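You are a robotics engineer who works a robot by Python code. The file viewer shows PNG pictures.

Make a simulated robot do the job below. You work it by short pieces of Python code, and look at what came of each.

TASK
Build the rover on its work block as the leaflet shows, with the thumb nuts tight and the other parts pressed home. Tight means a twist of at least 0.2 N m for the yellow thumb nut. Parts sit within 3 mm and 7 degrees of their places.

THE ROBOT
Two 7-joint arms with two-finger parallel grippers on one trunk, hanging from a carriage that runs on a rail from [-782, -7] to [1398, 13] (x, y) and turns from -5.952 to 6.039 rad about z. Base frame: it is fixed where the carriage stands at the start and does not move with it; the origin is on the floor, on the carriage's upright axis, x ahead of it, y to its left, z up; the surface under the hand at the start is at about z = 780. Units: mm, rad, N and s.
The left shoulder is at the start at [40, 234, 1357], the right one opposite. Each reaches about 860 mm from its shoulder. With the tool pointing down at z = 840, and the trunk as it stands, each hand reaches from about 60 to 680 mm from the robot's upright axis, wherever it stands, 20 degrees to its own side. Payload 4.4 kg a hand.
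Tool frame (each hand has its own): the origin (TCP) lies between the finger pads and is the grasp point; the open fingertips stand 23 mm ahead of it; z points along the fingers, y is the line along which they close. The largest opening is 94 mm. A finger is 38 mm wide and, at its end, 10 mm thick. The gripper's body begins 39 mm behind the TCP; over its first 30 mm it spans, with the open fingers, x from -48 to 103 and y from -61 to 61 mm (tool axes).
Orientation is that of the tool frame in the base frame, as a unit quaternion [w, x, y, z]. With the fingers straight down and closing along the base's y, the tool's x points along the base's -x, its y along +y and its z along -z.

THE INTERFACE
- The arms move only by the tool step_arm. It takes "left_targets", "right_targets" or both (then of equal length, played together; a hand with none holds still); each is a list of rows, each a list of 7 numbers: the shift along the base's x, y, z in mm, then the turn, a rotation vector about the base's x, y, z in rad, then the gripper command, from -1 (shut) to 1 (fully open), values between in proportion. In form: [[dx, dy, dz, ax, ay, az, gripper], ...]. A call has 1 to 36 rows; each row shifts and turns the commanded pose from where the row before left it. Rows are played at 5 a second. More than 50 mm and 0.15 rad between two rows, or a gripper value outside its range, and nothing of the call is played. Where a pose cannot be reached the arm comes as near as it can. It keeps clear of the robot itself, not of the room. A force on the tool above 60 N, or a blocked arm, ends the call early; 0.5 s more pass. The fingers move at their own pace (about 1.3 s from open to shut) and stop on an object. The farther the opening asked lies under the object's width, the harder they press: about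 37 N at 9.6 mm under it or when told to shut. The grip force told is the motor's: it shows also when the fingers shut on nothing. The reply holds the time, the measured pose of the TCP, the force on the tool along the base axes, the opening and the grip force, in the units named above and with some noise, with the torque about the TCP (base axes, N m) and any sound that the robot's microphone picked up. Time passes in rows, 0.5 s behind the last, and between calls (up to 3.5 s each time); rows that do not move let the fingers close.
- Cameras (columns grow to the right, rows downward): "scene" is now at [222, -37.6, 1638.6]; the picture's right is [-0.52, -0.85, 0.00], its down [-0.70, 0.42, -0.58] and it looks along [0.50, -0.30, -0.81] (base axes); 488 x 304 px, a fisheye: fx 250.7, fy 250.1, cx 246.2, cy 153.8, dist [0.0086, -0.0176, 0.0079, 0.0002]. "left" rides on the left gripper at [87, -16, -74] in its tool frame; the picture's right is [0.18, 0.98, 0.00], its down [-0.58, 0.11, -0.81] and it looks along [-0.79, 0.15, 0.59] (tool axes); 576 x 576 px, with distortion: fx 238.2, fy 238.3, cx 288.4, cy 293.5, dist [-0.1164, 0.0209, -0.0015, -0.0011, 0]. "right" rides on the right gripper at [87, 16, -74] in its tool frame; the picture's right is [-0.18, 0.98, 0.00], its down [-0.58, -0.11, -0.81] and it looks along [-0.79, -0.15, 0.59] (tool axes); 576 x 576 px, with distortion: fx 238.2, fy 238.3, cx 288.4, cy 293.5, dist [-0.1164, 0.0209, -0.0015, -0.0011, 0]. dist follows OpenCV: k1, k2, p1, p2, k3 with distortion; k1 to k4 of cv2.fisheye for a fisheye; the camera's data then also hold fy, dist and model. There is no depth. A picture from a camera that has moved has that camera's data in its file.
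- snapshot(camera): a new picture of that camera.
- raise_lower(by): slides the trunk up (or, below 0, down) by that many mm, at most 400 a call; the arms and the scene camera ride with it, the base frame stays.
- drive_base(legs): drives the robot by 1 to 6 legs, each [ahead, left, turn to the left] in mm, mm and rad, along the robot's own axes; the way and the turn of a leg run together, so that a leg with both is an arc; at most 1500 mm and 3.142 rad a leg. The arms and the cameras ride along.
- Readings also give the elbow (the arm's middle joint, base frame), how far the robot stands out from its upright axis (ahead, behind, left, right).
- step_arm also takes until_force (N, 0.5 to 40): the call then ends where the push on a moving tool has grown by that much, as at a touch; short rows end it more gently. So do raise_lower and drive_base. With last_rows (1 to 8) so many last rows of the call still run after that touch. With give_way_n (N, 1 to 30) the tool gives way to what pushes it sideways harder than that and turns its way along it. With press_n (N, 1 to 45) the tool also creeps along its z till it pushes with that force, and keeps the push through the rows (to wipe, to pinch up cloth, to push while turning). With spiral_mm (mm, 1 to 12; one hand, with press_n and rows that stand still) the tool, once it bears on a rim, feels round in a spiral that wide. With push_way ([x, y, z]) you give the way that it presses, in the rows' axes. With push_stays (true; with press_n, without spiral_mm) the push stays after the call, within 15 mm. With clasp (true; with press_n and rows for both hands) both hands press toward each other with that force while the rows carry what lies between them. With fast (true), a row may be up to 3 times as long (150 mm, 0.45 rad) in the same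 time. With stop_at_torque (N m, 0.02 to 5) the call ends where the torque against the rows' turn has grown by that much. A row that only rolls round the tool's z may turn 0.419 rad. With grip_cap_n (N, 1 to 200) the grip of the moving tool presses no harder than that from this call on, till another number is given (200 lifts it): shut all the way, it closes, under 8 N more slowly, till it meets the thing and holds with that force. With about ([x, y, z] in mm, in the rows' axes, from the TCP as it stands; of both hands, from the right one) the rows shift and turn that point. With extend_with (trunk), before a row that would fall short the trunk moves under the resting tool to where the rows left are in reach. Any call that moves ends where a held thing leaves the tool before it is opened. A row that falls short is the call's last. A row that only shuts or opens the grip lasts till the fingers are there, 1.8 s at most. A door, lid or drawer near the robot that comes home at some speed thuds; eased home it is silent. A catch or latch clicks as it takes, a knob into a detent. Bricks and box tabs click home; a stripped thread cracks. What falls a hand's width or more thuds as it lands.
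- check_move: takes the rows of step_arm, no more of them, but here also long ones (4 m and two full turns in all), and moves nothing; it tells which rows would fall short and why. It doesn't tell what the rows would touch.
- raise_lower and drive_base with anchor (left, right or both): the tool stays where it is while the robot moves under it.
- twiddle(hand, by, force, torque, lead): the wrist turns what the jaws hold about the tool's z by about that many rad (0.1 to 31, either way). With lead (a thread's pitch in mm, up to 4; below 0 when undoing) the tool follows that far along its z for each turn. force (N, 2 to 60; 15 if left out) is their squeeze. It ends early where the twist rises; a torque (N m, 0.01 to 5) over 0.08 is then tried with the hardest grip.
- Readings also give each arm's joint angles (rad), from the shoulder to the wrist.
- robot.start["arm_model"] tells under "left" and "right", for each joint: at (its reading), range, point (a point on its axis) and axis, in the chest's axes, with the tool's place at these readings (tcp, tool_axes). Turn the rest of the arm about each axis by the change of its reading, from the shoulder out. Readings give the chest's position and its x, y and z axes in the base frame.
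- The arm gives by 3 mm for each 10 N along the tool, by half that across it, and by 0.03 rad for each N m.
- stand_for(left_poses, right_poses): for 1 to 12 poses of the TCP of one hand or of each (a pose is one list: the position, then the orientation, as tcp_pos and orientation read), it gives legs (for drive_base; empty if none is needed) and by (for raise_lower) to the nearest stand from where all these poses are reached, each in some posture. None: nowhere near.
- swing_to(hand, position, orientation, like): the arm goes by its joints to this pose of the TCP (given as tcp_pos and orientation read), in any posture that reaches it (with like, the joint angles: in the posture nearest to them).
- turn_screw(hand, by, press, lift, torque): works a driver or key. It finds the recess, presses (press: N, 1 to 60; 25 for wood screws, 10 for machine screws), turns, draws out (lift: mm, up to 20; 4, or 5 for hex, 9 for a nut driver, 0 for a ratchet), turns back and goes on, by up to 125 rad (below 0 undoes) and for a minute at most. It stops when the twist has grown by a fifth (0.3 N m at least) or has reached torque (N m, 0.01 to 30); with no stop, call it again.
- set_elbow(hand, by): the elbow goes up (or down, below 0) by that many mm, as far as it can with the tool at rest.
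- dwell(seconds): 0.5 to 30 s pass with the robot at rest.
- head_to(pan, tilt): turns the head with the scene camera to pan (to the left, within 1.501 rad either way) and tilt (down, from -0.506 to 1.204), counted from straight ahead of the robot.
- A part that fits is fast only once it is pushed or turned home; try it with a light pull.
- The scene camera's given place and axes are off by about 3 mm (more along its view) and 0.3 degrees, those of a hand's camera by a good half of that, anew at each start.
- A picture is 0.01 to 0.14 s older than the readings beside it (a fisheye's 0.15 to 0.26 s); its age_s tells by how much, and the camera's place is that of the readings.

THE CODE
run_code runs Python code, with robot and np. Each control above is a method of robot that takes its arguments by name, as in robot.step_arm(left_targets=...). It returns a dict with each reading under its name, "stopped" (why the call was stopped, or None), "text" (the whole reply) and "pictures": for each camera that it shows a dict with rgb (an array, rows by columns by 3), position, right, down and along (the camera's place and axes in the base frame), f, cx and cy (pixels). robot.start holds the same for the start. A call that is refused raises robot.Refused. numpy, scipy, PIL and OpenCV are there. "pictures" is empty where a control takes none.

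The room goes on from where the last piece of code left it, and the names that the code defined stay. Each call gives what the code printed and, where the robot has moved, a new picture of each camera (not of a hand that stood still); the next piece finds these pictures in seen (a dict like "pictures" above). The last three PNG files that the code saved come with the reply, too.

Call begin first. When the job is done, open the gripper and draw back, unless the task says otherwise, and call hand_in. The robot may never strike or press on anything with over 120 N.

Request:
begin()

```text
The code runs in /workdir/runs/start0.
time_s: 0.0
left_tcp_pos: [432.8, 240.7, 1100.7]
left_orientation: [0.0, 0.0, 1.0, 0.001]
left_wrist_force: [0.4, 0.7, -0.8]
left_moment: [0.02, 0.0, 0.0]
left_width: 94.0
left_grip_force: 0.1
left_joint angles: [0.677, 0.764, -0.721, 2.107, 1.091, -1.969, 0.974]
left_elbow: [236.6, 478.6, 1150.7]
right_tcp_pos: [593.2, -188.1, 1129.1]
right_orientation: [0.0, 0.0, 1.0, 0.0]
right_wrist_force: [-0.4, 0.6, 0.2]
right_moment: [-0.02, 0.01, -0.01]
right_width: 93.9
right_grip_force: 0.0
right_joint angles: [0.949, 0.394, -0.71, 1.491, 0.883, -2.011, 0.679]
right_elbow: [339.9, -359.5, 1168.4]
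trunk travel left (down, up): [-494.0, 276.0]
robot x, y, heading: [0.7, -1.4, 0.001]
stands out: [647.0, 94.0, 560.0, 442.0]
chest position: [-0.5, 0.3, 1357.5]
chest axes: [[1.0, 0.0, 0.0], [0.0, 1.0, 0.0], [0.0, 0.0, 1.0]]
head pan, tilt: [-0.546, 0.951]
at 0 s; pictures: scene, right, left
```

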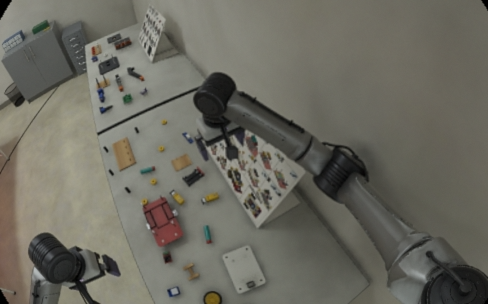

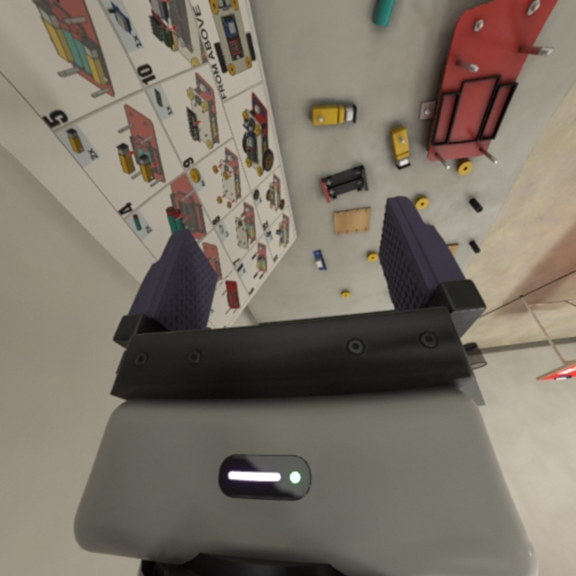

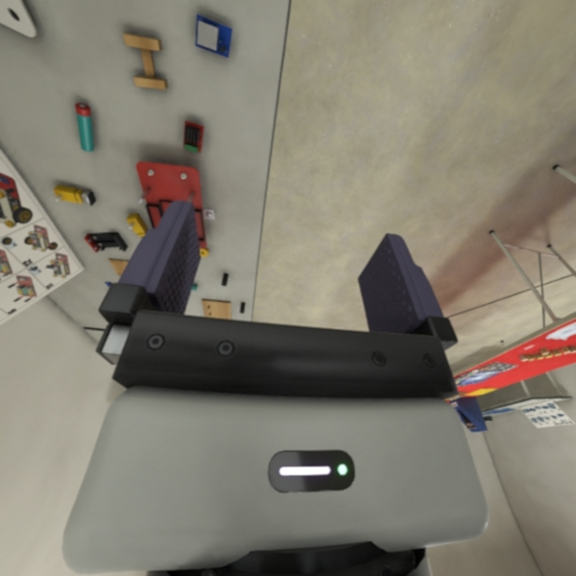

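```python
import cv2, json, os
from PIL import Image
st=robot.start
print(st.keys())
for k,v in st.items():
    if k not in('pictures','text'): print(k, v)
for k,p in st['pictures'].items():
    print(k,{a:(b if a!='rgb' else b.shape) for a,b in p.items()})
print(os.getcwd(), os.listdir('.'))
def save(img,name,s=1):
    if s!=1: img=cv2.resize(img,None,fx=s,fy=s,interpolation=cv2.INTER_CUBIC)
    Image.fromarray(img).save(name)
save(st['pictures']['scene']['rgb'],'scene.png',3)
```

```text
dict_keys(['stopped', 'text', 'time_s', 'left_tcp_pos', 'left_orientation', 'left_wrist_force', 'left_moment', 'left_width', 'left_grip_force', 'left_joint angles', 'left_elbow', 'right_tcp_pos', 'right_orientation', 'right_wrist_force', 'right_moment', 'right_width', 'right_grip_force', 'right_joint angles', 'right_elbow', 'trunk travel left (down, up)', 'robot x, y, heading', 'stands out', 'chest position', 'chest axes', 'head pan, tilt', 'pictures', 'arm_model'])
stopped None
time_s 0.0
left_tcp_pos [432.8, 240.7, 1100.7]
left_orientation [0.0, 0.0, 1.0, 0.001]
left_wrist_force [0.4, 0.7, -0.8]
left_moment [0.02, 0.0, 0.0]
left_width 94.0
left_grip_force 0.1
left_joint angles [0.677, 0.764, -0.721, 2.107, 1.091, -1.969, 0.974]
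left_elbow [236.6, 478.6, 1150.7]
right_tcp_pos [593.2, -188.1, 1129.1]
right_orientation [0.0, 0.0, 1.0, 0.0]
right_wrist_force [-0.4, 0.6, 0.2]
right_moment [-0.02, 0.01, -0.01]
right_width 93.9
right_grip_force 0.0
right_joint angles [0.949, 0.394, -0.71, 1.491, 0.883, -2.011, 0.679]
right_elbow [339.9, -359.5, 1168.4]
trunk travel left (down, up) [-494.0, 276.0]
robot x, y, heading [0.7, -1.4, 0.001]
stands out [647.0, 94.0, 560.0, 442.0]
chest position [-0.5, 0.3, 1357.5]
chest axes [[1.0, 0.0, 0.0], [0.0, 1.0, 0.0], [0.0, 0.0, 1.0]]
head pan, tilt [-0.546, 0.951]
arm_model {'left': {'at': [0.67701, 0.76376, -0.72012, 2.10679, 1.09031, -1.96838, 0.9732], 'range': [[-1.15192, 2.96706], [-0.40143, 2.56563], [-2.56563, 2.56563], [0.03491, 2.51327], [-2.86234, 2.86234], [-2.00713, 2.00713], [-3.00197, 3.00197]], 'point': [[40.0, 161.4, 0.0], [40.0, 234.4, 0.0], [90.8, 312.1, -63.2], [236.7, 478.5, -207.2], [316.8, 410.0, -180.2], [431.5, 241.2, -94.6], [431.6, 241.3, -149.6]], 'axis': [[0.0, -1.0, 0.0], [0.7794, 0.0, 0.6265], [-0.4525, -0.6916, 0.5629], [-0.1883, -0.5429, -0.8184], [-0.5184, 0.7627, -0.3867], [-0.8268, -0.5626, -0.0013], [-0.0008, -0.0011, 1.0]], 'slides': [False, False, False, False, False, False, False], 'tcp': [431.7, 241.4, -256.6], 'tool_axes': [[-1.0, 0.0001, -0.0008], [0.0001, 1.0, 0.0011], [0.0008, 0.0011, -1.0]]}, 'right': {'at': [0.94876, 0.39427, -0.71, 1.48981, 0.88261, -2.00992, 0.67928], 'range': [[-1.15192, 2.96706], [-0.40143, 2.56563], [-2.56563, 2.56563], [0.03491, 2.51327], [-2.86234, 2.86234], [-2.00713, 2.00713], [-3.00197, 3.00197]], 'point': [[40.0, -161.4, 0.0], [40.0, -234.3, 0.0], [124.3, -277.5, -60.4], [341.2, -359.4, -186.8], [436.3, -313.6, -160.4], [592.1, -187.7, -66.3], [592.1, -187.8, -121.3]], 'axis': [[0.0, -1.0, 0.0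], [-0.5827, 0.0, -0.8127], [0.7503, -0.3841, -0.538], [0.1432, -0.7002, 0.6995], [0.704, 0.5688, 0.4253], [0.6282, -0.778, 0.0007], [0.0005, -0.0005, -1.0]], 'slides': [False, False, False, False, False, False, False], 'tcp': [592.2, -187.8, -228.3], 'tool_axes': [[-1.0, 0.0001, -0.0005], [0.0001, 1.0, -0.0005], [0.0005, -0.0005, -1.0]]}}
scene {'position': array([ 222. ,  -37.6, 1638.6]), 'right': array([-0.5189, -0.8548,  0.    ]), 'down': array([-0.6963,  0.4227, -0.58  ]), 'along': array([ 0.4959, -0.301 , -0.8146]), 'f': 250.7, 'cx': 246.2, 'cy': 153.8, 'fy': 250.1, 'dist': array([ 0.0086, -0.0176,  0.0079,  0.0002]), 'model': 'fisheye', 'age_s': 0.223, 'rgb': (304, 488, 3)}
right {'position': array([ 506.6, -170.6, 1202.4]), 'right': array([ 1.841e-01,  9.829e-01, -2.000e-04]), 'down': array([ 0.5803, -0.1085,  0.8071]), 'along': array([ 0.7933, -0.1487, -0.5903]), 'f': 238.2, 'cx': 288.4, 'cy': 293.5, 'fy': 238.3, 'dist': array([-0.1164,  0.0209, -0.0015, -0.0011,  0.    ]), 'model': 'radial', 'age_s': 0.053, 'rgb': (576, 576, 3)}
left {'position': array([ 345.6,  225.1, 1173.8]), 'right': array([-1.846e-01,  9.828e-01,  5.000e-04]), 'down': array([0.5798, 0.1085, 0.8075]), 'along': array([ 0.7935,  0.1493, -0.5899]), 'f': 238.2, 'cx': 288.4, 'cy': 293.5, 'fy': 238.3, 'dist': array([-0.1164,  0.0209, -0.0015, -0.0011,  0.    ]), 'model': 'radial', 'age_s': 0.033, 'rgb': (576, 576, 3)}
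/workdir/runs/start0 ['now.json', '.link', '.new', '.mark', '.shown', 'printed.txt', 'pics']
at 0 s; pictures: scene.png
```

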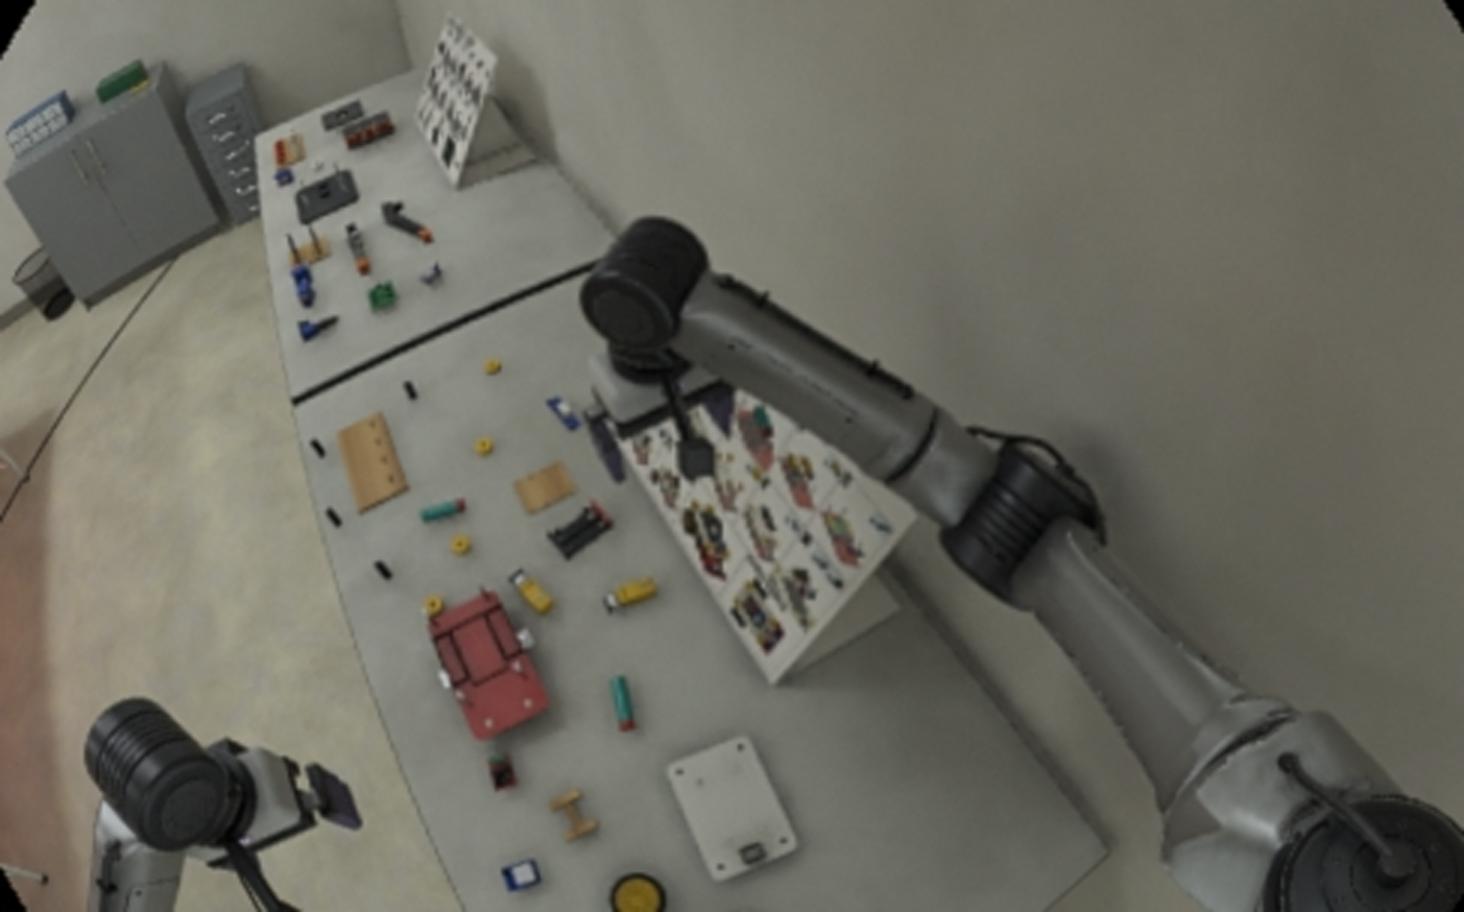

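```python
helpers = r'''
import numpy as np, cv2, pickle
from PIL import Image, ImageDraw
from scipy.spatial.transform import Rotation as Rot
np.set_printoptions(precision=3, suppress=True, linewidth=160)
def save(img,name,s=1):
    if s!=1: img=cv2.resize(img,None,fx=s,fy=s,interpolation=cv2.INTER_CUBIC)
    Image.fromarray(img).save(name)
def camR(p):
    R=np.array([p['right'],p['down'],p['along']],float)
    U,S,Vt=np.linalg.svd(R); return U@Vt
def proj(p,X):
    X=np.asarray(X,float); sh=X.shape[:-1]; X=X.reshape(-1,3)
    c=(X-p['position'])@camR(p).T
    d=p['dist']
    z=np.maximum(c[:,2],1e-6)
    x=c[:,0]/z; y=c[:,1]/z
    if p['model']=='fisheye':
        rr=np.hypot(c[:,0],c[:,1]); th=np.arctan2(rr,c[:,2])
        td=th*(1+d[0]*th**2+d[1]*th**4+d[2]*th**6+d[3]*th**8)
        xd=c[:,0]/np.maximum(rr,1e-9)*td; yd=c[:,1]/np.maximum(rr,1e-9)*td
    else:
        r2=x*x+y*y; k=1+d[0]*r2+d[1]*r2*r2+d[4]*r2**3
        xd=x*k+2*d[2]*x*y+d[3]*(r2+2*x*x); yd=y*k+d[2]*(r2+2*y*y)+2*d[3]*x*y
        bad=(c[:,2]<=1)|(r2>6); xd[bad]=1e4; yd[bad]=1e4
    return np.stack([xd*p['f']+p['cx'],yd*p['fy']+p['cy']],-1).reshape(sh+(2,))
def ray(p,uv):
    uv=np.asarray(uv,float); sh=uv.shape[:-1]; uv=uv.reshape(-1,1,2)
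    K=np.array([[p['f'],0,p['cx']],[0,p['fy'],p['cy']],[0,0,1]])
    if p['model']=='fisheye': n=cv2.fisheye.undistortPoints(uv,K,np.array(p['dist']))
    else: n=cv2.undistortPointsIter(uv,K,np.array(p['dist']),None,None,(cv2.TERM_CRITERIA_COUNT|cv2.TERM_CRITERIA_EPS,100,1e-9))
    n=n.reshape(-1,2); v=np.c_[n,np.ones(len(n))]@camR(p)
    v/=np.linalg.norm(v,axis=1)[:,None]
    return v.reshape(sh+(3,))
def onz(p,uv,z):
    v=ray(p,uv); t=(z-p['position'][2])/v[...,2]
    return p['position']+v*t[...,None]
def tri(obs):
    A=np.zeros((3,3)); b=np.zeros(3); L=[]
    for p,uv in obs:
        v=ray(p,uv); M=np.eye(3)-np.outer(v,v); A+=M; b+=M@p['position']; L.append((M,p['position']))
    X=np.linalg.solve(A,b)
    return X,[round(float(np.linalg.norm(M@(X-o))),2) for M,o in L]
def plane_view(p,O,U,V,w,h,s):
    uu,vv=np.meshgrid((np.arange(int(w*s))+0.0)/s,(np.arange(int(h*s))+0.0)/s)
    X=np.asarray(O,float)+uu[...,None]*np.asarray(U,float)+vv[...,None]*np.asarray(V,float)
    m=proj(p,X).astype(np.float32)
    return cv2.remap(p['rgb'],m[...,0],m[...,1],cv2.INTER_CUBIC)
def ortho(p,x0,x1,y0,y1,z,s=2,grid=50):
    # picture right = +x, up = +y
    im=plane_view(p,[x0,y1,z],[1,0,0],[0,-1,0],x1-x0,y1-y0,s).copy()
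    if grid:
        ov=im.copy()
        for x in np.arange(np.ceil(x0/grid)*grid,x1,grid):
            u=int(round((x-x0)*s)); cv2.line(ov,(u,0),(u,im.shape[0]),(0,255,255),1)
        for y in np.arange(np.ceil(y0/grid)*grid,y1,grid):
            v=int(round((y1-y)*s)); cv2.line(ov,(0,v),(im.shape[1],v),(0,255,255),1)
        im=cv2.addWeighted(ov,0.25,im,0.75,0)
        for x in np.arange(np.ceil(x0/grid)*grid,x1,grid):
            u=int(round((x-x0)*s)); cv2.putText(im,'%g'%x,(u+2,12),0,0.4,(255,255,0),1)
        for y in np.arange(np.ceil(y0/grid)*grid,y1,grid):
            v=int(round((y1-y)*s)); cv2.putText(im,'%g'%y,(2,v-2),0,0.4,(255,255,0),1)
    return im
def q2R(q): return Rot.from_quat([q[1],q[2],q[3],q[0]]).as_matrix()
def R2q(R):
    q=Rot.from_matrix(R).as_quat(); return [float(q[3]),float(q[0]),float(q[1]),float(q[2])]
def Rz(a): return Rot.from_rotvec([0,0,a]).as_matrix()
def Rx(a): return Rot.from_rotvec([a,0,0]).as_matrix()
def Ry(a): return Rot.from_rotvec([0,a,0]).as_matrix()
RD=np.diag([-1.,1.,-1.])
def crop(p,u0,v0,u1,v1,s=4,grid=20):
    im=cv2.resize(p['rgb'][v0:v1,u0:u1],None,fx=s,fy=s,interpolation=cv2.INTER_CUBIC)
    if grid:
        for u in range((u0+grid-1)//grid*grid,u1,grid):
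            x=int((u-u0+0.5)*s); cv2.line(im,(x,0),(x,8),(0,255,255),1); cv2.putText(im,str(u),(x+1,20),0,0.4,(0,255,255),1)
        for v in range((v0+grid-1)//grid*grid,v1,grid):
            y=int((v-v0+0.5)*s); cv2.line(im,(0,y),(8,y),(0,255,255),1); cv2.putText(im,str(v),(10,y+4),0,0.4,(0,255,255),1)
    return im
'''
open('helpers.py','w').write(helpers); exec(helpers)
P0=st['pictures']
save(ortho(P0['scene'],100,1300,-700,250,780,1.2,100),'o1.png')
print(onz(P0['scene'],[[775/3,683/3],[1110/3,852/3],[294/3,402/3]],780))
print(open('now.json').read()[:300]); print(os.listdir('pics'))
```

```text
[[ 445.591 -223.847  780.   ]
 [  36.106 -434.741  780.   ]
 [1243.635  227.405  780.   ]]
{"scene": "pics/001_scene", "right": "pics/001_right", "left": "pics/001_left"}
['001_scene.png', '001_right.png', '000_scene.png', '000_left.json', '001_right.json', '000_left.png', '000_scene.json', '000_right.png', '001_left.png', '001_left.json', '001_scene.json', '000_right.json']
at 0 s; pictures: o1.png
```

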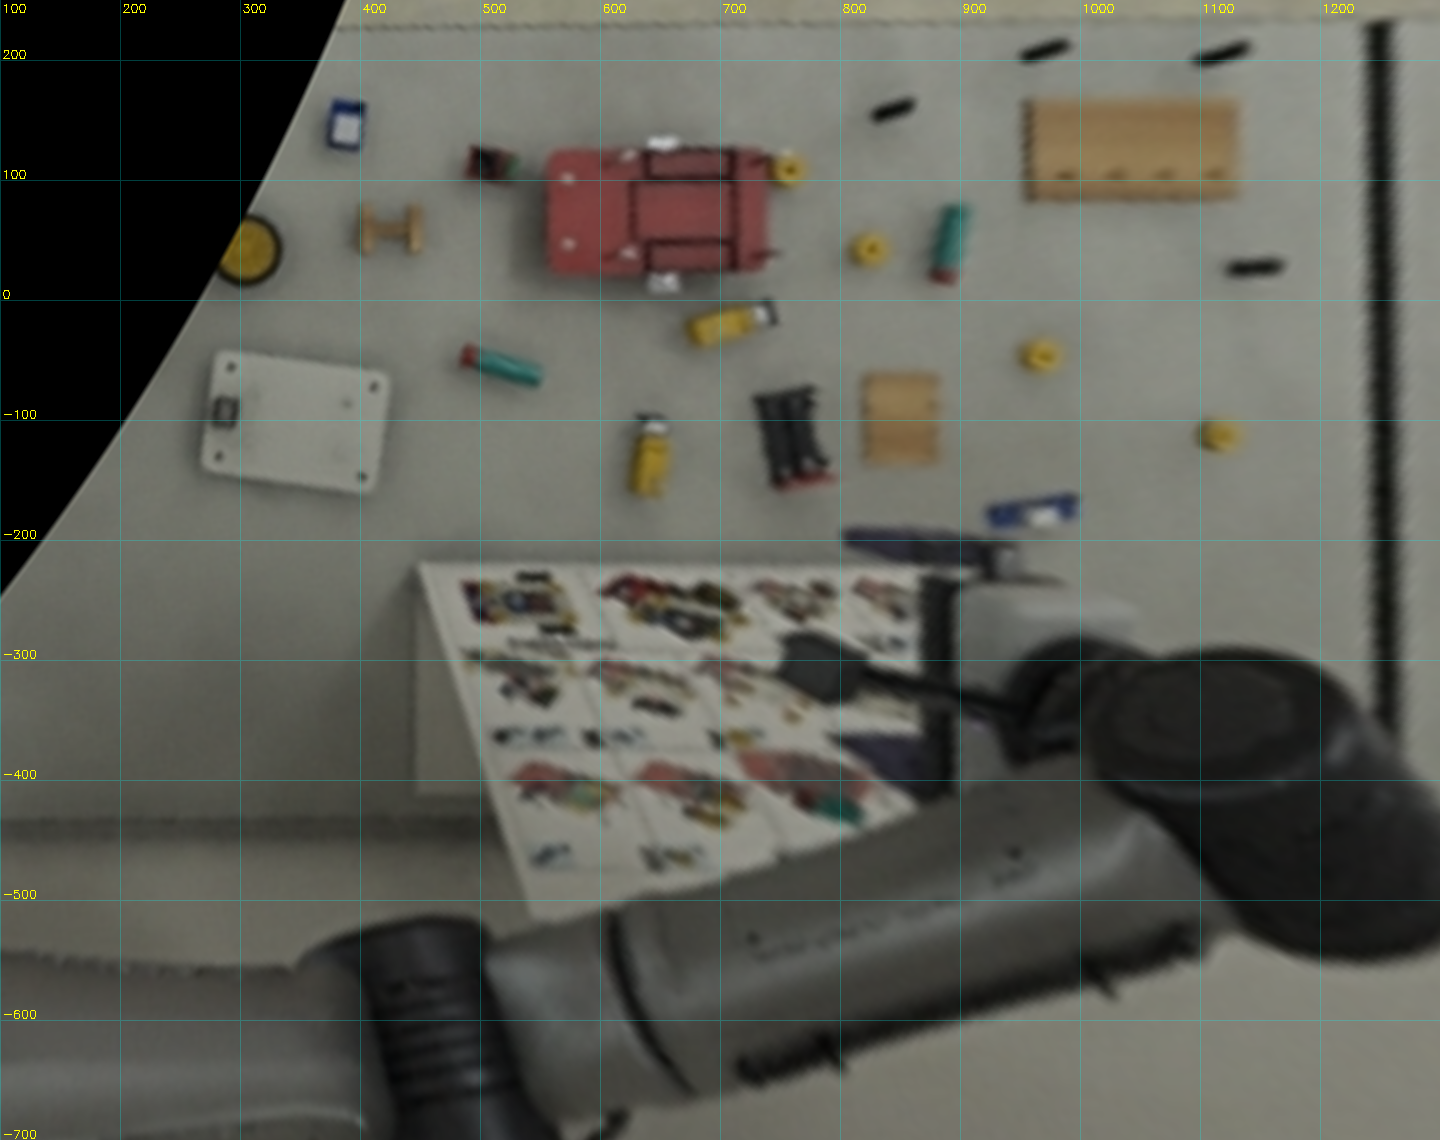

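```python
ims=[];H=[]
for pan,tilt in [(0,0.95),(-1.45,1.0),(1.3,0.9),(0,1.2)]:
    r=robot.head_to(pan=pan,tilt=tilt)
    p=r['pictures'].get('scene') or robot.snapshot(camera='scene')['pictures']['scene']
    H.append(p); ims.append(p['rgb'])
print(r['text'])
save(np.vstack([np.hstack(ims[:2]),np.hstack(ims[2:])]),'head.png',1.6)
```

```text
time_s: 8.0
left_tcp_pos: [432.8, 240.7, 1100.7]
left_orientation: [0.0, 0.0, 1.0, 0.001]
left_wrist_force: [0.0, 0.7, -0.7]
left_moment: [0.03, 0.02, 0.0]
left_width: 94.0
left_grip_force: 0.2
left_joint angles: [0.677, 0.764, -0.721, 2.107, 1.091, -1.969, 0.974]
left_elbow: [236.6, 478.6, 1150.7]
right_tcp_pos: [593.2, -188.1, 1129.1]
right_orientation: [0.0, 0.0, 1.0, 0.0]
right_wrist_force: [1.0, 0.2, 0.7]
right_moment: [0.02, -0.02, 0.01]
right_width: 93.9
right_grip_force: 0.1
right_joint angles: [0.949, 0.394, -0.71, 1.491, 0.883, -2.011, 0.679]
right_elbow: [339.9, -359.5, 1168.4]
trunk travel left (down, up): [-494.0, 276.0]
robot x, y, heading: [0.7, -1.4, 0.001]
stands out: [647.0, 94.0, 560.0, 442.0]
chest position: [-0.5, 0.3, 1357.5]
chest axes: [[1.0, 0.0, 0.0], [0.0, 1.0, 0.0], [0.0, 0.0, 1.0]]
head pan, tilt: [0.002, 1.201]
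at 8 s; pictures: scene, head.png
```

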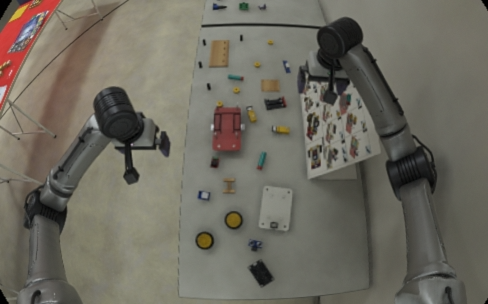

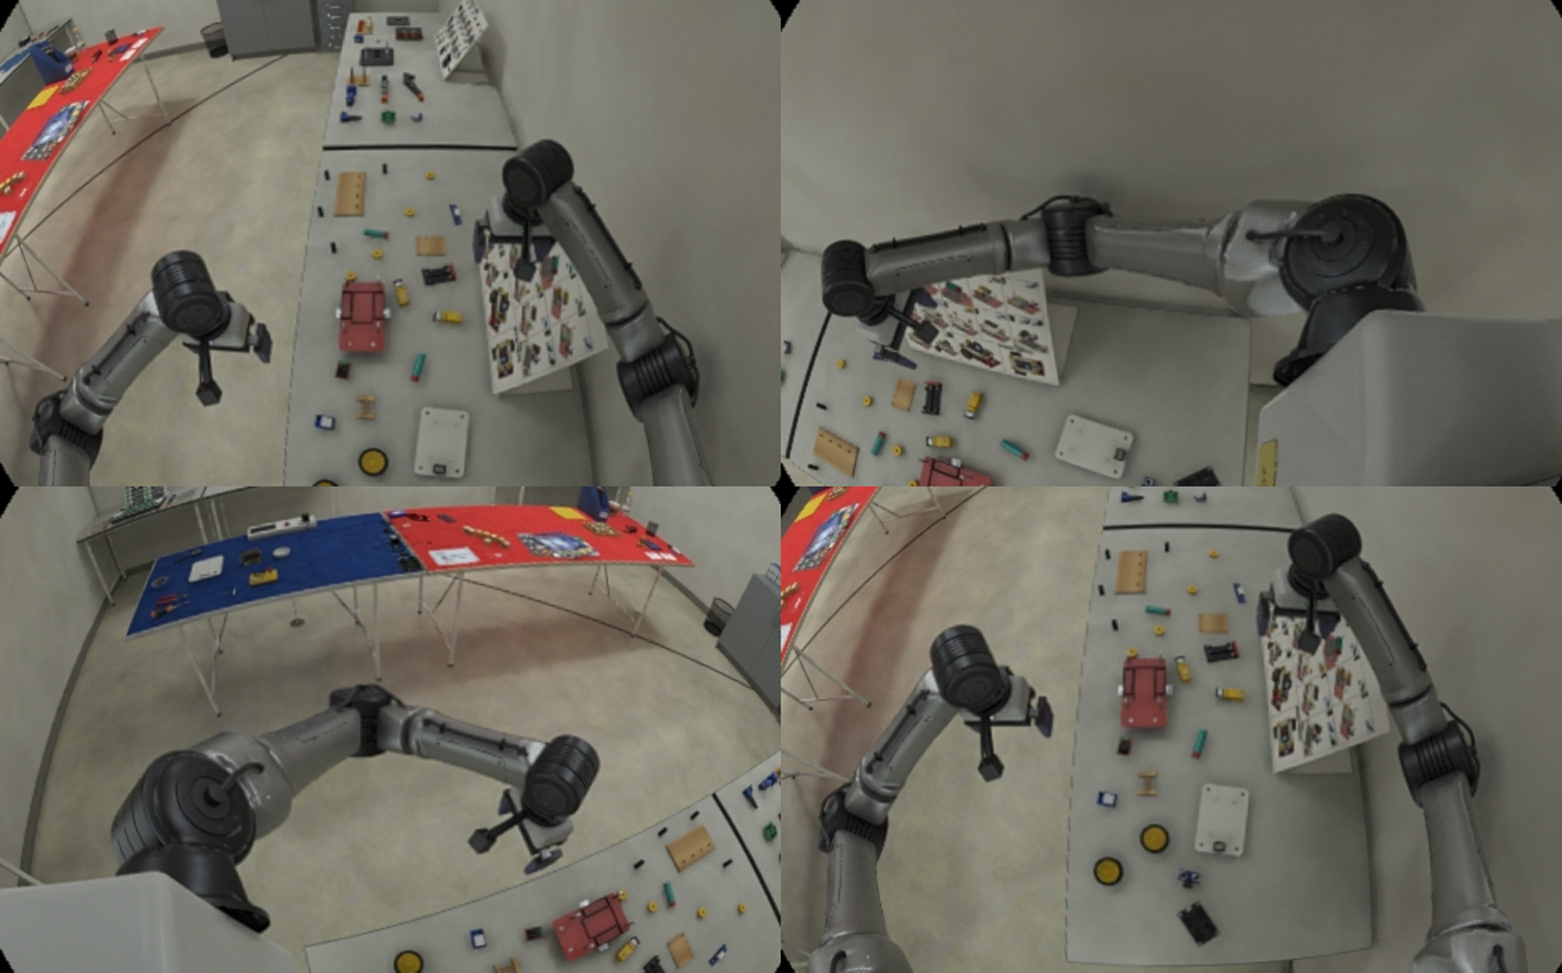

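```python
p=P0['scene']
v=ray(p,[915/3,517/3]); t=(445-p['position'][0])/v[0]; print('top corner',p['position']+v*t)
save(ortho(H[3],0,1300,-550,300,780,1.2,100),'o1.png')
for h in H: print(h['position'])
save(crop(H[1],0,0,488,304,3,20),'c.png')
```

```text
top corner [ 445.    -368.607 1038.586]
[ 232.7    0.1 1638.8]
[ 168.4  -69.1 1635.1]
[ 180.1   72.7 1642.3]
[ 215.8    0.1 1622.5]
at 8 s; pictures: o1.png, c.png
```

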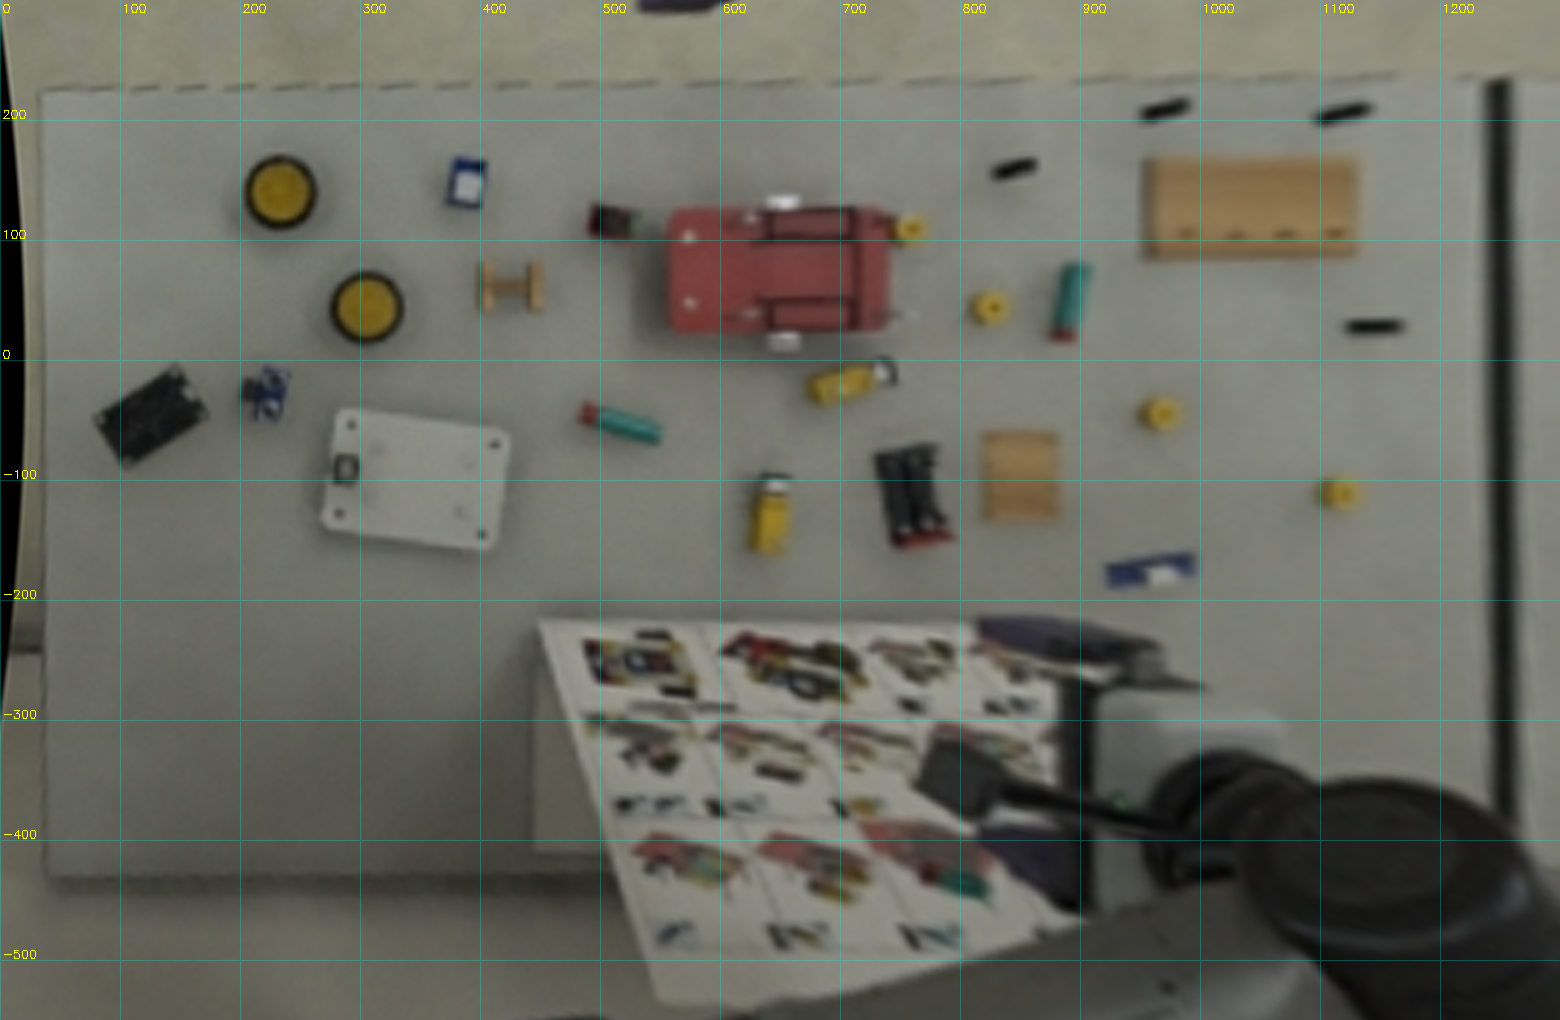

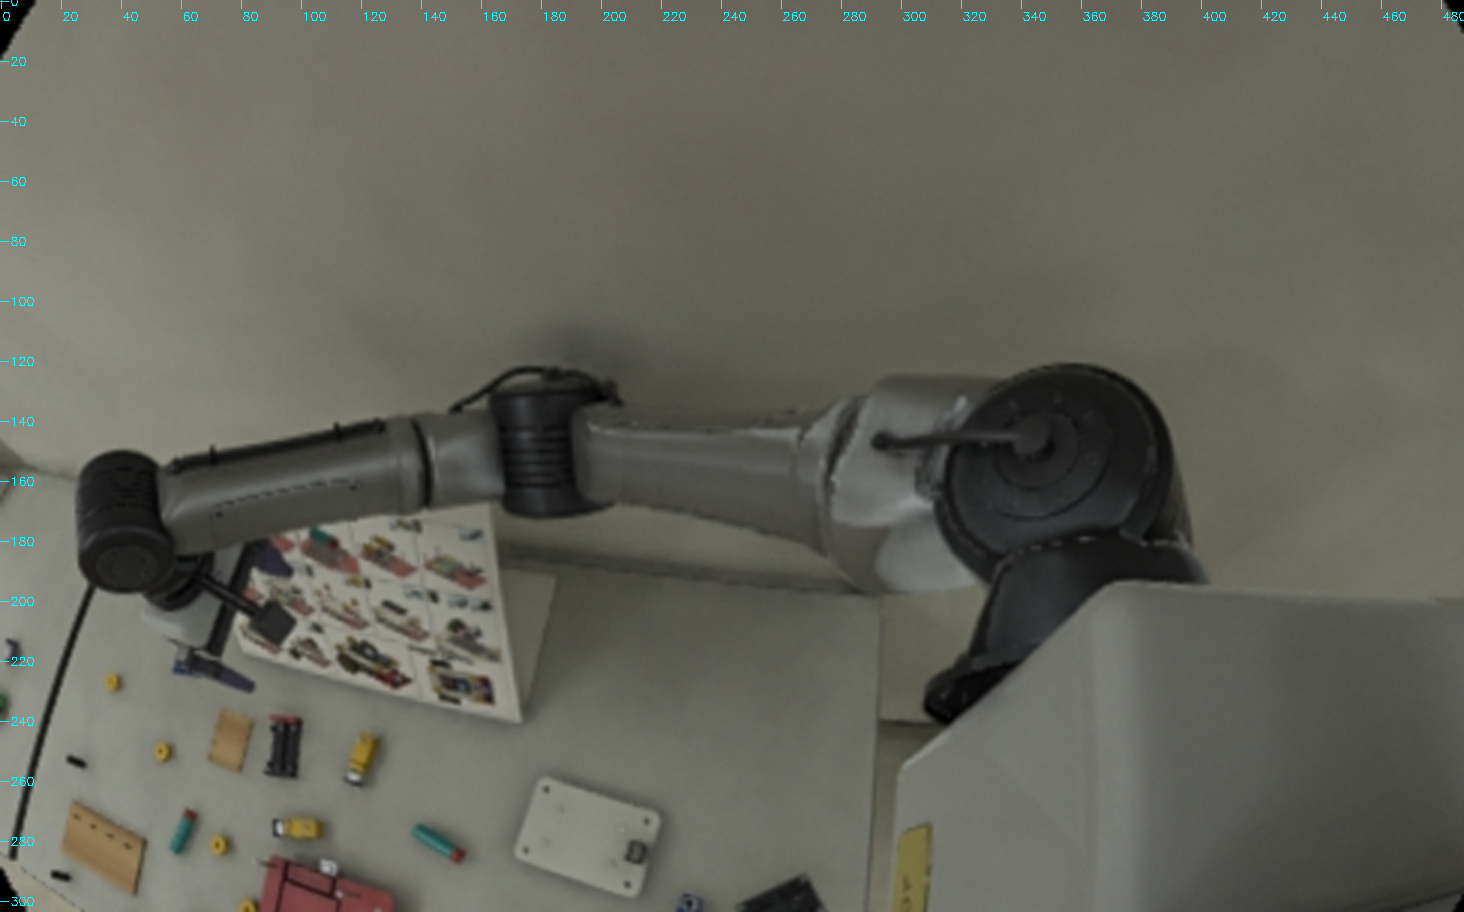

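```python
print(onz(H[1],[[300,240],[310,241]],0))
h2 = r'''
S={}
def upd(r):
    global S
    for k,v in r.items():
        if k not in ('pictures',): S[k]=v
    return r
def pos(h): return np.array(S[h+'_tcp_pos'],float)
def ori(h): return q2R(S[h+'_orientation'])
GRIP={'left':1.0,'right':1.0}
def g_of(w): return float(np.clip(w/94*2-1,-1,1))
def brief(r,h):
    R=q2R(r[h+'_orientation'])
    s='t=%.0f %s pos %s z %s x %s F %s M %s w %.1f gf %.1f elbow %s chestz %.0f'%(r['time_s'],h,r[h+'_tcp_pos'],np.round(R[:,2],3),np.round(R[:,0],3),r[h+'_wrist_force'],r[h+'_moment'],r[h+'_width'],r[h+'_grip_force'],r[h+'_elbow'],r['chest position'][2])
    if r.get('stopped'): s+=' STOPPED: '+str(r['stopped'])
    known=('time_s','left_','right_','trunk travel','robot x','stands out','chest ','head pan')
    ex=[l for l in r['text'].split('\n') if l.strip() and not l.startswith(known)]
    if ex: s+=' | '+' | '.join(ex)
    print(s)
def mkrows(p0,R0,p1,R1,g,step=35,astep=0.12,ease=True):
    d=np.asarray(p1,float)-p0; rv=Rot.from_matrix(R1@R0.T).as_rotvec()
    n=int(max(1,np.ceil(np.linalg.norm(d)/step),np.ceil(np.linalg.norm(rv)/astep)))
    w=np.ones(n)
    if ease and n>=2: w=np.r_[0.5,np.ones(n-1),0.5]
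    w=w/w.sum()
    return [[*map(float,d*k),*map(float,rv*k),g] for k in w]
def play(h,rows,quiet=False,**kw):
    for i in range(0,len(rows),36):
        r=upd(robot.step_arm(**{h+'_targets':rows[i:i+36]},**kw))
        if r.get('stopped'): break
    if not quiet or r.get('stopped'): brief(r,h)
    GRIP[h]=rows[-1][6]
    return r
def move(h,p=None,R=None,g=None,step=35,astep=0.12,quiet=False,hold=0,**kw):
    p0,R0=pos(h),ori(h)
    if p is None: p=p0
    if R is None: R=R0
    if g is None: g=GRIP[h]
    rows=mkrows(p0,R0,p,R,g,step,astep)+[[0,0,0,0,0,0,g]]*hold
    return play(h,rows,quiet,**kw)
def rel(h,d,rv=(0,0,0),g=None,step=35,astep=0.12,quiet=False,hold=0,**kw):
    if g is None: g=GRIP[h]
    rows=mkrows(np.zeros(3),np.eye(3),d,Rot.from_rotvec(rv).as_matrix(),g,step,astep)+[[0,0,0,0,0,0,g]]*hold
    return play(h,rows,quiet,**kw)
def chk(h,p,R,p0=None):
    d=np.asarray(p,float)-pos(h); rv=Rot.from_matrix(R@ori(h).T).as_rotvec()
    r=robot.check_move(**{h+'_targets':[[*map(float,d),*map(float,rv),GRIP[h]]]})
    return r['text']
def snap(c):
    r=robot.snapshot(camera=c); return r['pictures'][c]
'''
open('h2.py','w').write(h2); exec(h2); upd(r)
Rpark=Ry(-1.2)@RD
print(Rpark)
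print(chk('right',[740,-230,1330],Rpark))
r=robot.check_move(right_targets=[[0,0,100,0,0,0,1]]); print(r.keys(), r['text'])
```

```text
[[-142.206 -475.804    0.   ]
 [-211.127 -473.394    0.   ]]
[[-0.362  0.     0.932]
 [ 0.     1.     0.   ]
 [-0.932  0.    -0.362]]
every row is in reach
dict_keys(['stopped', 'text', 'every row is in reach', 'pictures']) every row is in reach
at 8 s; pictures: scene
```

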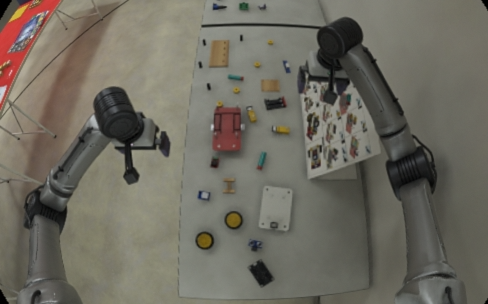

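```python
p0=pos('right'); p1=np.array([820,-190,1320.])
for k in range(1,6):
    t=k/5
    r=move('right',p0+(p1-p0)*t,Ry(-1.2*t)@RD)
    print(r['stands out'], r['right_joint angles'])
    if r['stands out'][3]>447: break
```

```text
t=9 right pos [637.5, -187.8, 1166.2] z [ 0.236 -0.002 -0.972] x [-0.972 -0.    -0.236] F [0.1, 0.0, -0.8] M [0.01, 0.02, 0.0] w 93.9 gf 0.0 elbow [355.3, -372.0, 1209.4] chestz 1357 | right joints allow a turn about the tool's z of: [2.618, -3.84]
[673.0, 94.0, 560.0, 458.0] [1.075, 0.442, -0.829, 1.471, 0.862, -1.801, 0.689]
at 9 s; pictures: scene, right
```

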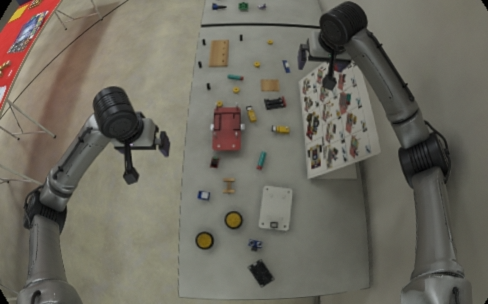

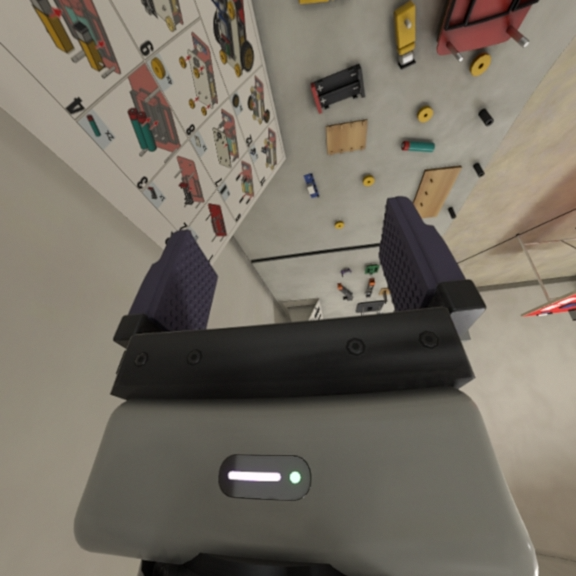

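```python
r=upd(robot.drive_base(legs=[[0,0,0.25]])); print(r['text'])
hd=r['robot x, y, heading'][2]
p0=Rz(-hd)@pos('right'); 
for k in range(1,5):
    t=k/4
    r=move('right',Rz(hd)@(p0+(np.array([830,-230,1340.])-p0)*t),Rz(hd)@Ry(-0.24-0.96*t)@RD)
    print(r['stands out'], r['right_joint angles'])
    if r['right_elbow'][1]<-350: break
```

```text
time_s: 10.6
left_tcp_pos: [359.5, 339.0, 1101.5]
left_orientation: [0.001, -0.124, 0.992, 0.0]
left_wrist_force: [0.1, 0.2, -0.7]
left_moment: [0.04, 0.0, 0.0]
left_width: 94.0
left_grip_force: 0.0
left_joint angles: [0.677, 0.764, -0.719, 2.108, 1.093, -1.969, 0.974]
left_elbow: [113.0, 522.1, 1150.5]
right_tcp_pos: [664.6, -25.0, 1167.7]
right_orientation: [0.119, -0.123, 0.985, 0.013]
right_wrist_force: [0.6, 0.1, 0.5]
right_moment: [0.01, 0.01, 0.03]
right_width: 93.9
right_grip_force: 0.1
right_joint angles: [1.073, 0.442, -0.829, 1.471, 0.86, -1.803, 0.691]
right_elbow: [435.3, -274.2, 1210.3]
trunk travel left (down, up): [-494.0, 276.0]
robot x, y, heading: [3.2, 2.7, 0.246]
stands out: [673.0, 94.0, 559.0, 458.0]
chest position: [0.5, 0.0, 1357.2]
chest axes: [[0.9692, 0.2461, 0.0001], [-0.2461, 0.9692, -0.0003], [-0.0001, 0.0002, 1.0]]
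head pan, tilt: [0.002, 1.201]
t=12 right pos [714.3, -25.6, 1211.3] z [ 0.443  0.114 -0.889] x [-0.862 -0.218 -0.457] F [-0.1, 0.4, -0.4] M [0.03, -0.05, -0.01] w 93.9 gf 0.0 elbow [441.6, -272.5, 1228.3] chestz 1357 | right joints allow a turn about the tool's z of: [3.316, -3.84]
[713.0, 94.0, 560.0, 459.0] [1.136, 0.445, -0.817, 1.424, 0.747, -1.637, 0.632]
t=13 right pos [762.9, -21.8, 1254.2] z [ 0.642  0.161 -0.75 ] x [-0.727 -0.185 -0.662] F [1.2, -0.3, 0.7] M [0.02, 0.0, -0.02] w 93.9 gf 0.1 elbow [454.2, -266.1, 1243.9] chestz 1357 | right joints allow a turn about the tool's z of: [3.316, -4.014]
[763.0, 94.0, 560.0, 455.0] [1.187, 0.429, -0.806, 1.347, 0.627, -1.431, 0.585]
t=14 right pos [811.9, -22.8, 1296.0] z [ 0.795  0.197 -0.574] x [-0.558 -0.135 -0.819] F [-0.4, 1.3, -0.3] M [0.01, 0.01, 0.0] w 93.9 gf 0.0 elbow [456.8, -255.7, 1259.8] chestz 1357 | right joints allow a turn about the tool's z of: [3.316, -4.363]
[811.0, 94.0, 560.0, 444.0] [1.236, 0.4, -0.787, 1.227, 0.51, -1.194, 0.555]
t=15 right pos [859.8, -20.7, 1340.6] z [ 0.905  0.225 -0.361] x [-0.351 -0.086 -0.932] F [-0.3, 0.2, -0.2] M [0.0, 0.04, 0.03] w 93.9 gf 0.1 elbow [463.6, -231.9, 1280.6] chestz 1357 | right joints allow a turn about the tool's z of: [3.491, -4.712]
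[857.0, 94.0, 560.0, 422.0] [1.299, 0.344, -0.77, 1.042, 0.396, -0.915, 0.532]
at 15 s; pictures: scene, right, left
```

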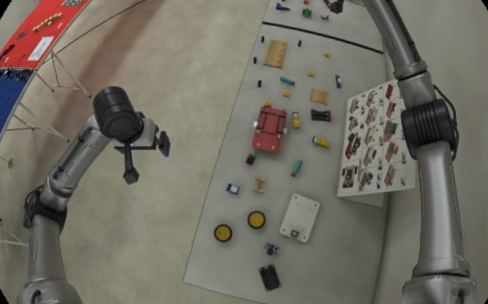

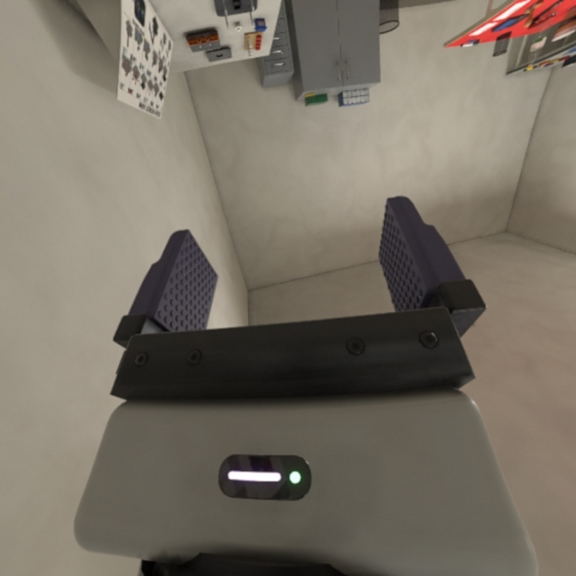

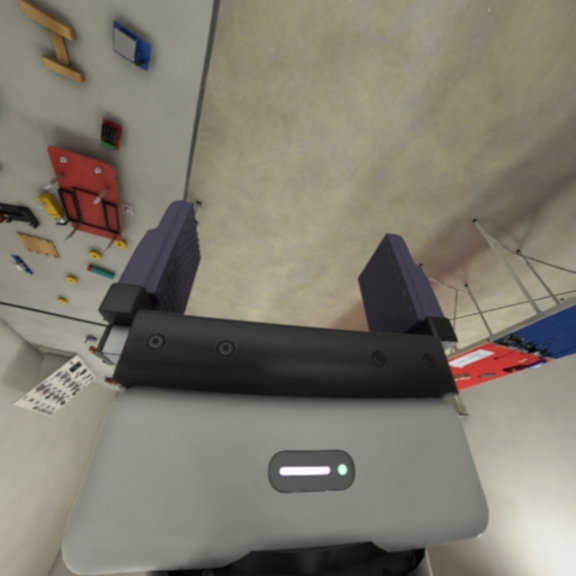

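```python
r=upd(robot.set_elbow(hand='right',by=-50)); brief(r,'right'); print(r['stands out'])
r=upd(robot.drive_base(legs=[[0,0,-0.246]])); print(r['stands out'], r['robot x, y, heading'])
r=upd(robot.drive_base(legs=[[280,0,0]])); print(r['stands out'], r['robot x, y, heading']); brief(r,'left'); brief(r,'right')
CAMT={'left':np.array([87,-16,-74.]),'right':np.array([87,16,-74.])}
def viewdir(h): return np.array([-0.30,0.056 if h=='left' else -0.056,0.952])
LU=np.array([0,-0.5,0.866]); LN=np.array([0,0.866,0.5]); LO=np.array([445,-218,780.])
Rleaf=Rx(-0.75)@Rz(-np.pi/2)@RD
print(Rleaf)
def lookpose(h,X,R,dist):
    c=np.asarray(X,float)-dist*(R@viewdir(h)); return c-R@CAMT[h]
X=LO+[210,0,0]+150*LU
pt=lookpose('left',X,Rleaf,300); print(pt)
print(chk('left',pt,Rleaf))
```

```text
t=17 right pos [859.6, -20.8, 1340.2] z [ 0.904  0.225 -0.364] x [-0.353 -0.087 -0.931] F [0.1, -0.8, -0.8] M [0.02, 0.0, -0.01] w 93.9 gf 0.1 elbow [450.7, -165.1, 1239.0] chestz 1357
[857.0, 94.0, 559.0, 332.0]
[857.0, 94.0, 560.0, 332.0] [-2.0, 2.1, 0.003]
[857.0, 94.0, 560.0, 332.0] [276.0, -3.0, -0.001]
t=20 left pos [707.6, 244.1, 1099.5] z [ 0.002  0.    -1.   ] x [-1.    -0.002 -0.002] F [0.4, -0.2, -0.5] M [0.02, 0.02, -0.01] w 94.0 gf 0.0 elbow [513.8, 478.3, 1150.8] chestz 1356
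t=20 right pos [1105.8, -227.0, 1341.0] z [ 0.932 -0.002 -0.361] x [-0.361  0.003 -0.932] F [0.1, 0.4, 0.1] M [0.02, 0.02, 0.03] w 93.9 gf 0.0 elbow [672.3, -268.5, 1235.2] chestz 1356
[[-0.     1.     0.   ]
 [ 0.732  0.    -0.682]
 [-0.682 -0.    -0.732]]
[ 654.2  -146.57 1062.68]
every row is in reach
at 20 s; pictures: scene, right, left
```

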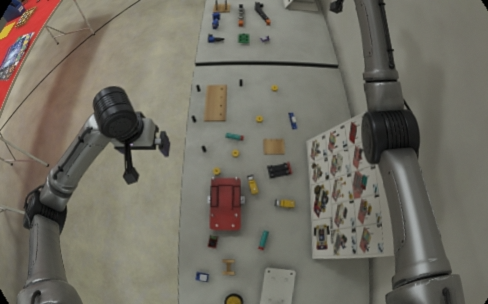

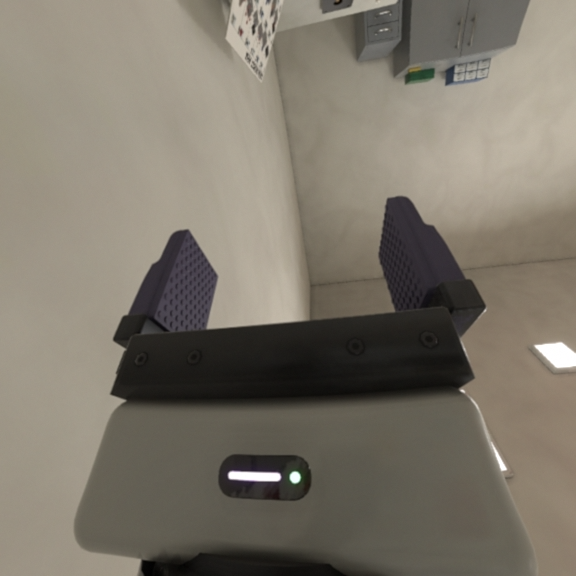

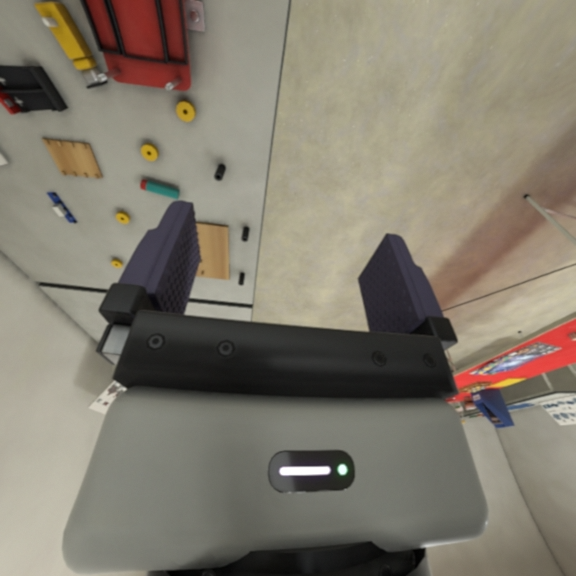

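```python
r=move('left',pt,Rleaf,hold=2)
p=snap('left')
def leafview(p,a0,a1,b0,b1,s):
    # a: from x=880 going to -x (reader's right); b: height along the slope
    return plane_view(p,np.array([880-a0,LO[1],LO[2]])+b1*LU,[-1,0,0],-LU,a1-a0,b1-b0,s)
save(leafview(p,-20,460,-20,320,3),'leaf.png')
```

```text
t=24 left pos [654.9, -145.0, 1063.7] z [ 0.004 -0.683 -0.731] x [ 0.002  0.731 -0.683] F [-0.7, 1.1, 0.1] M [-0.04, 0.01, -0.02] w 94.0 gf 0.1 elbow [599.2, 277.3, 1108.6] chestz 1356 | left joints allow a turn about the tool's z of: [5.76, -2.793]
at 24 s; pictures: scene, left, leaf.png
```

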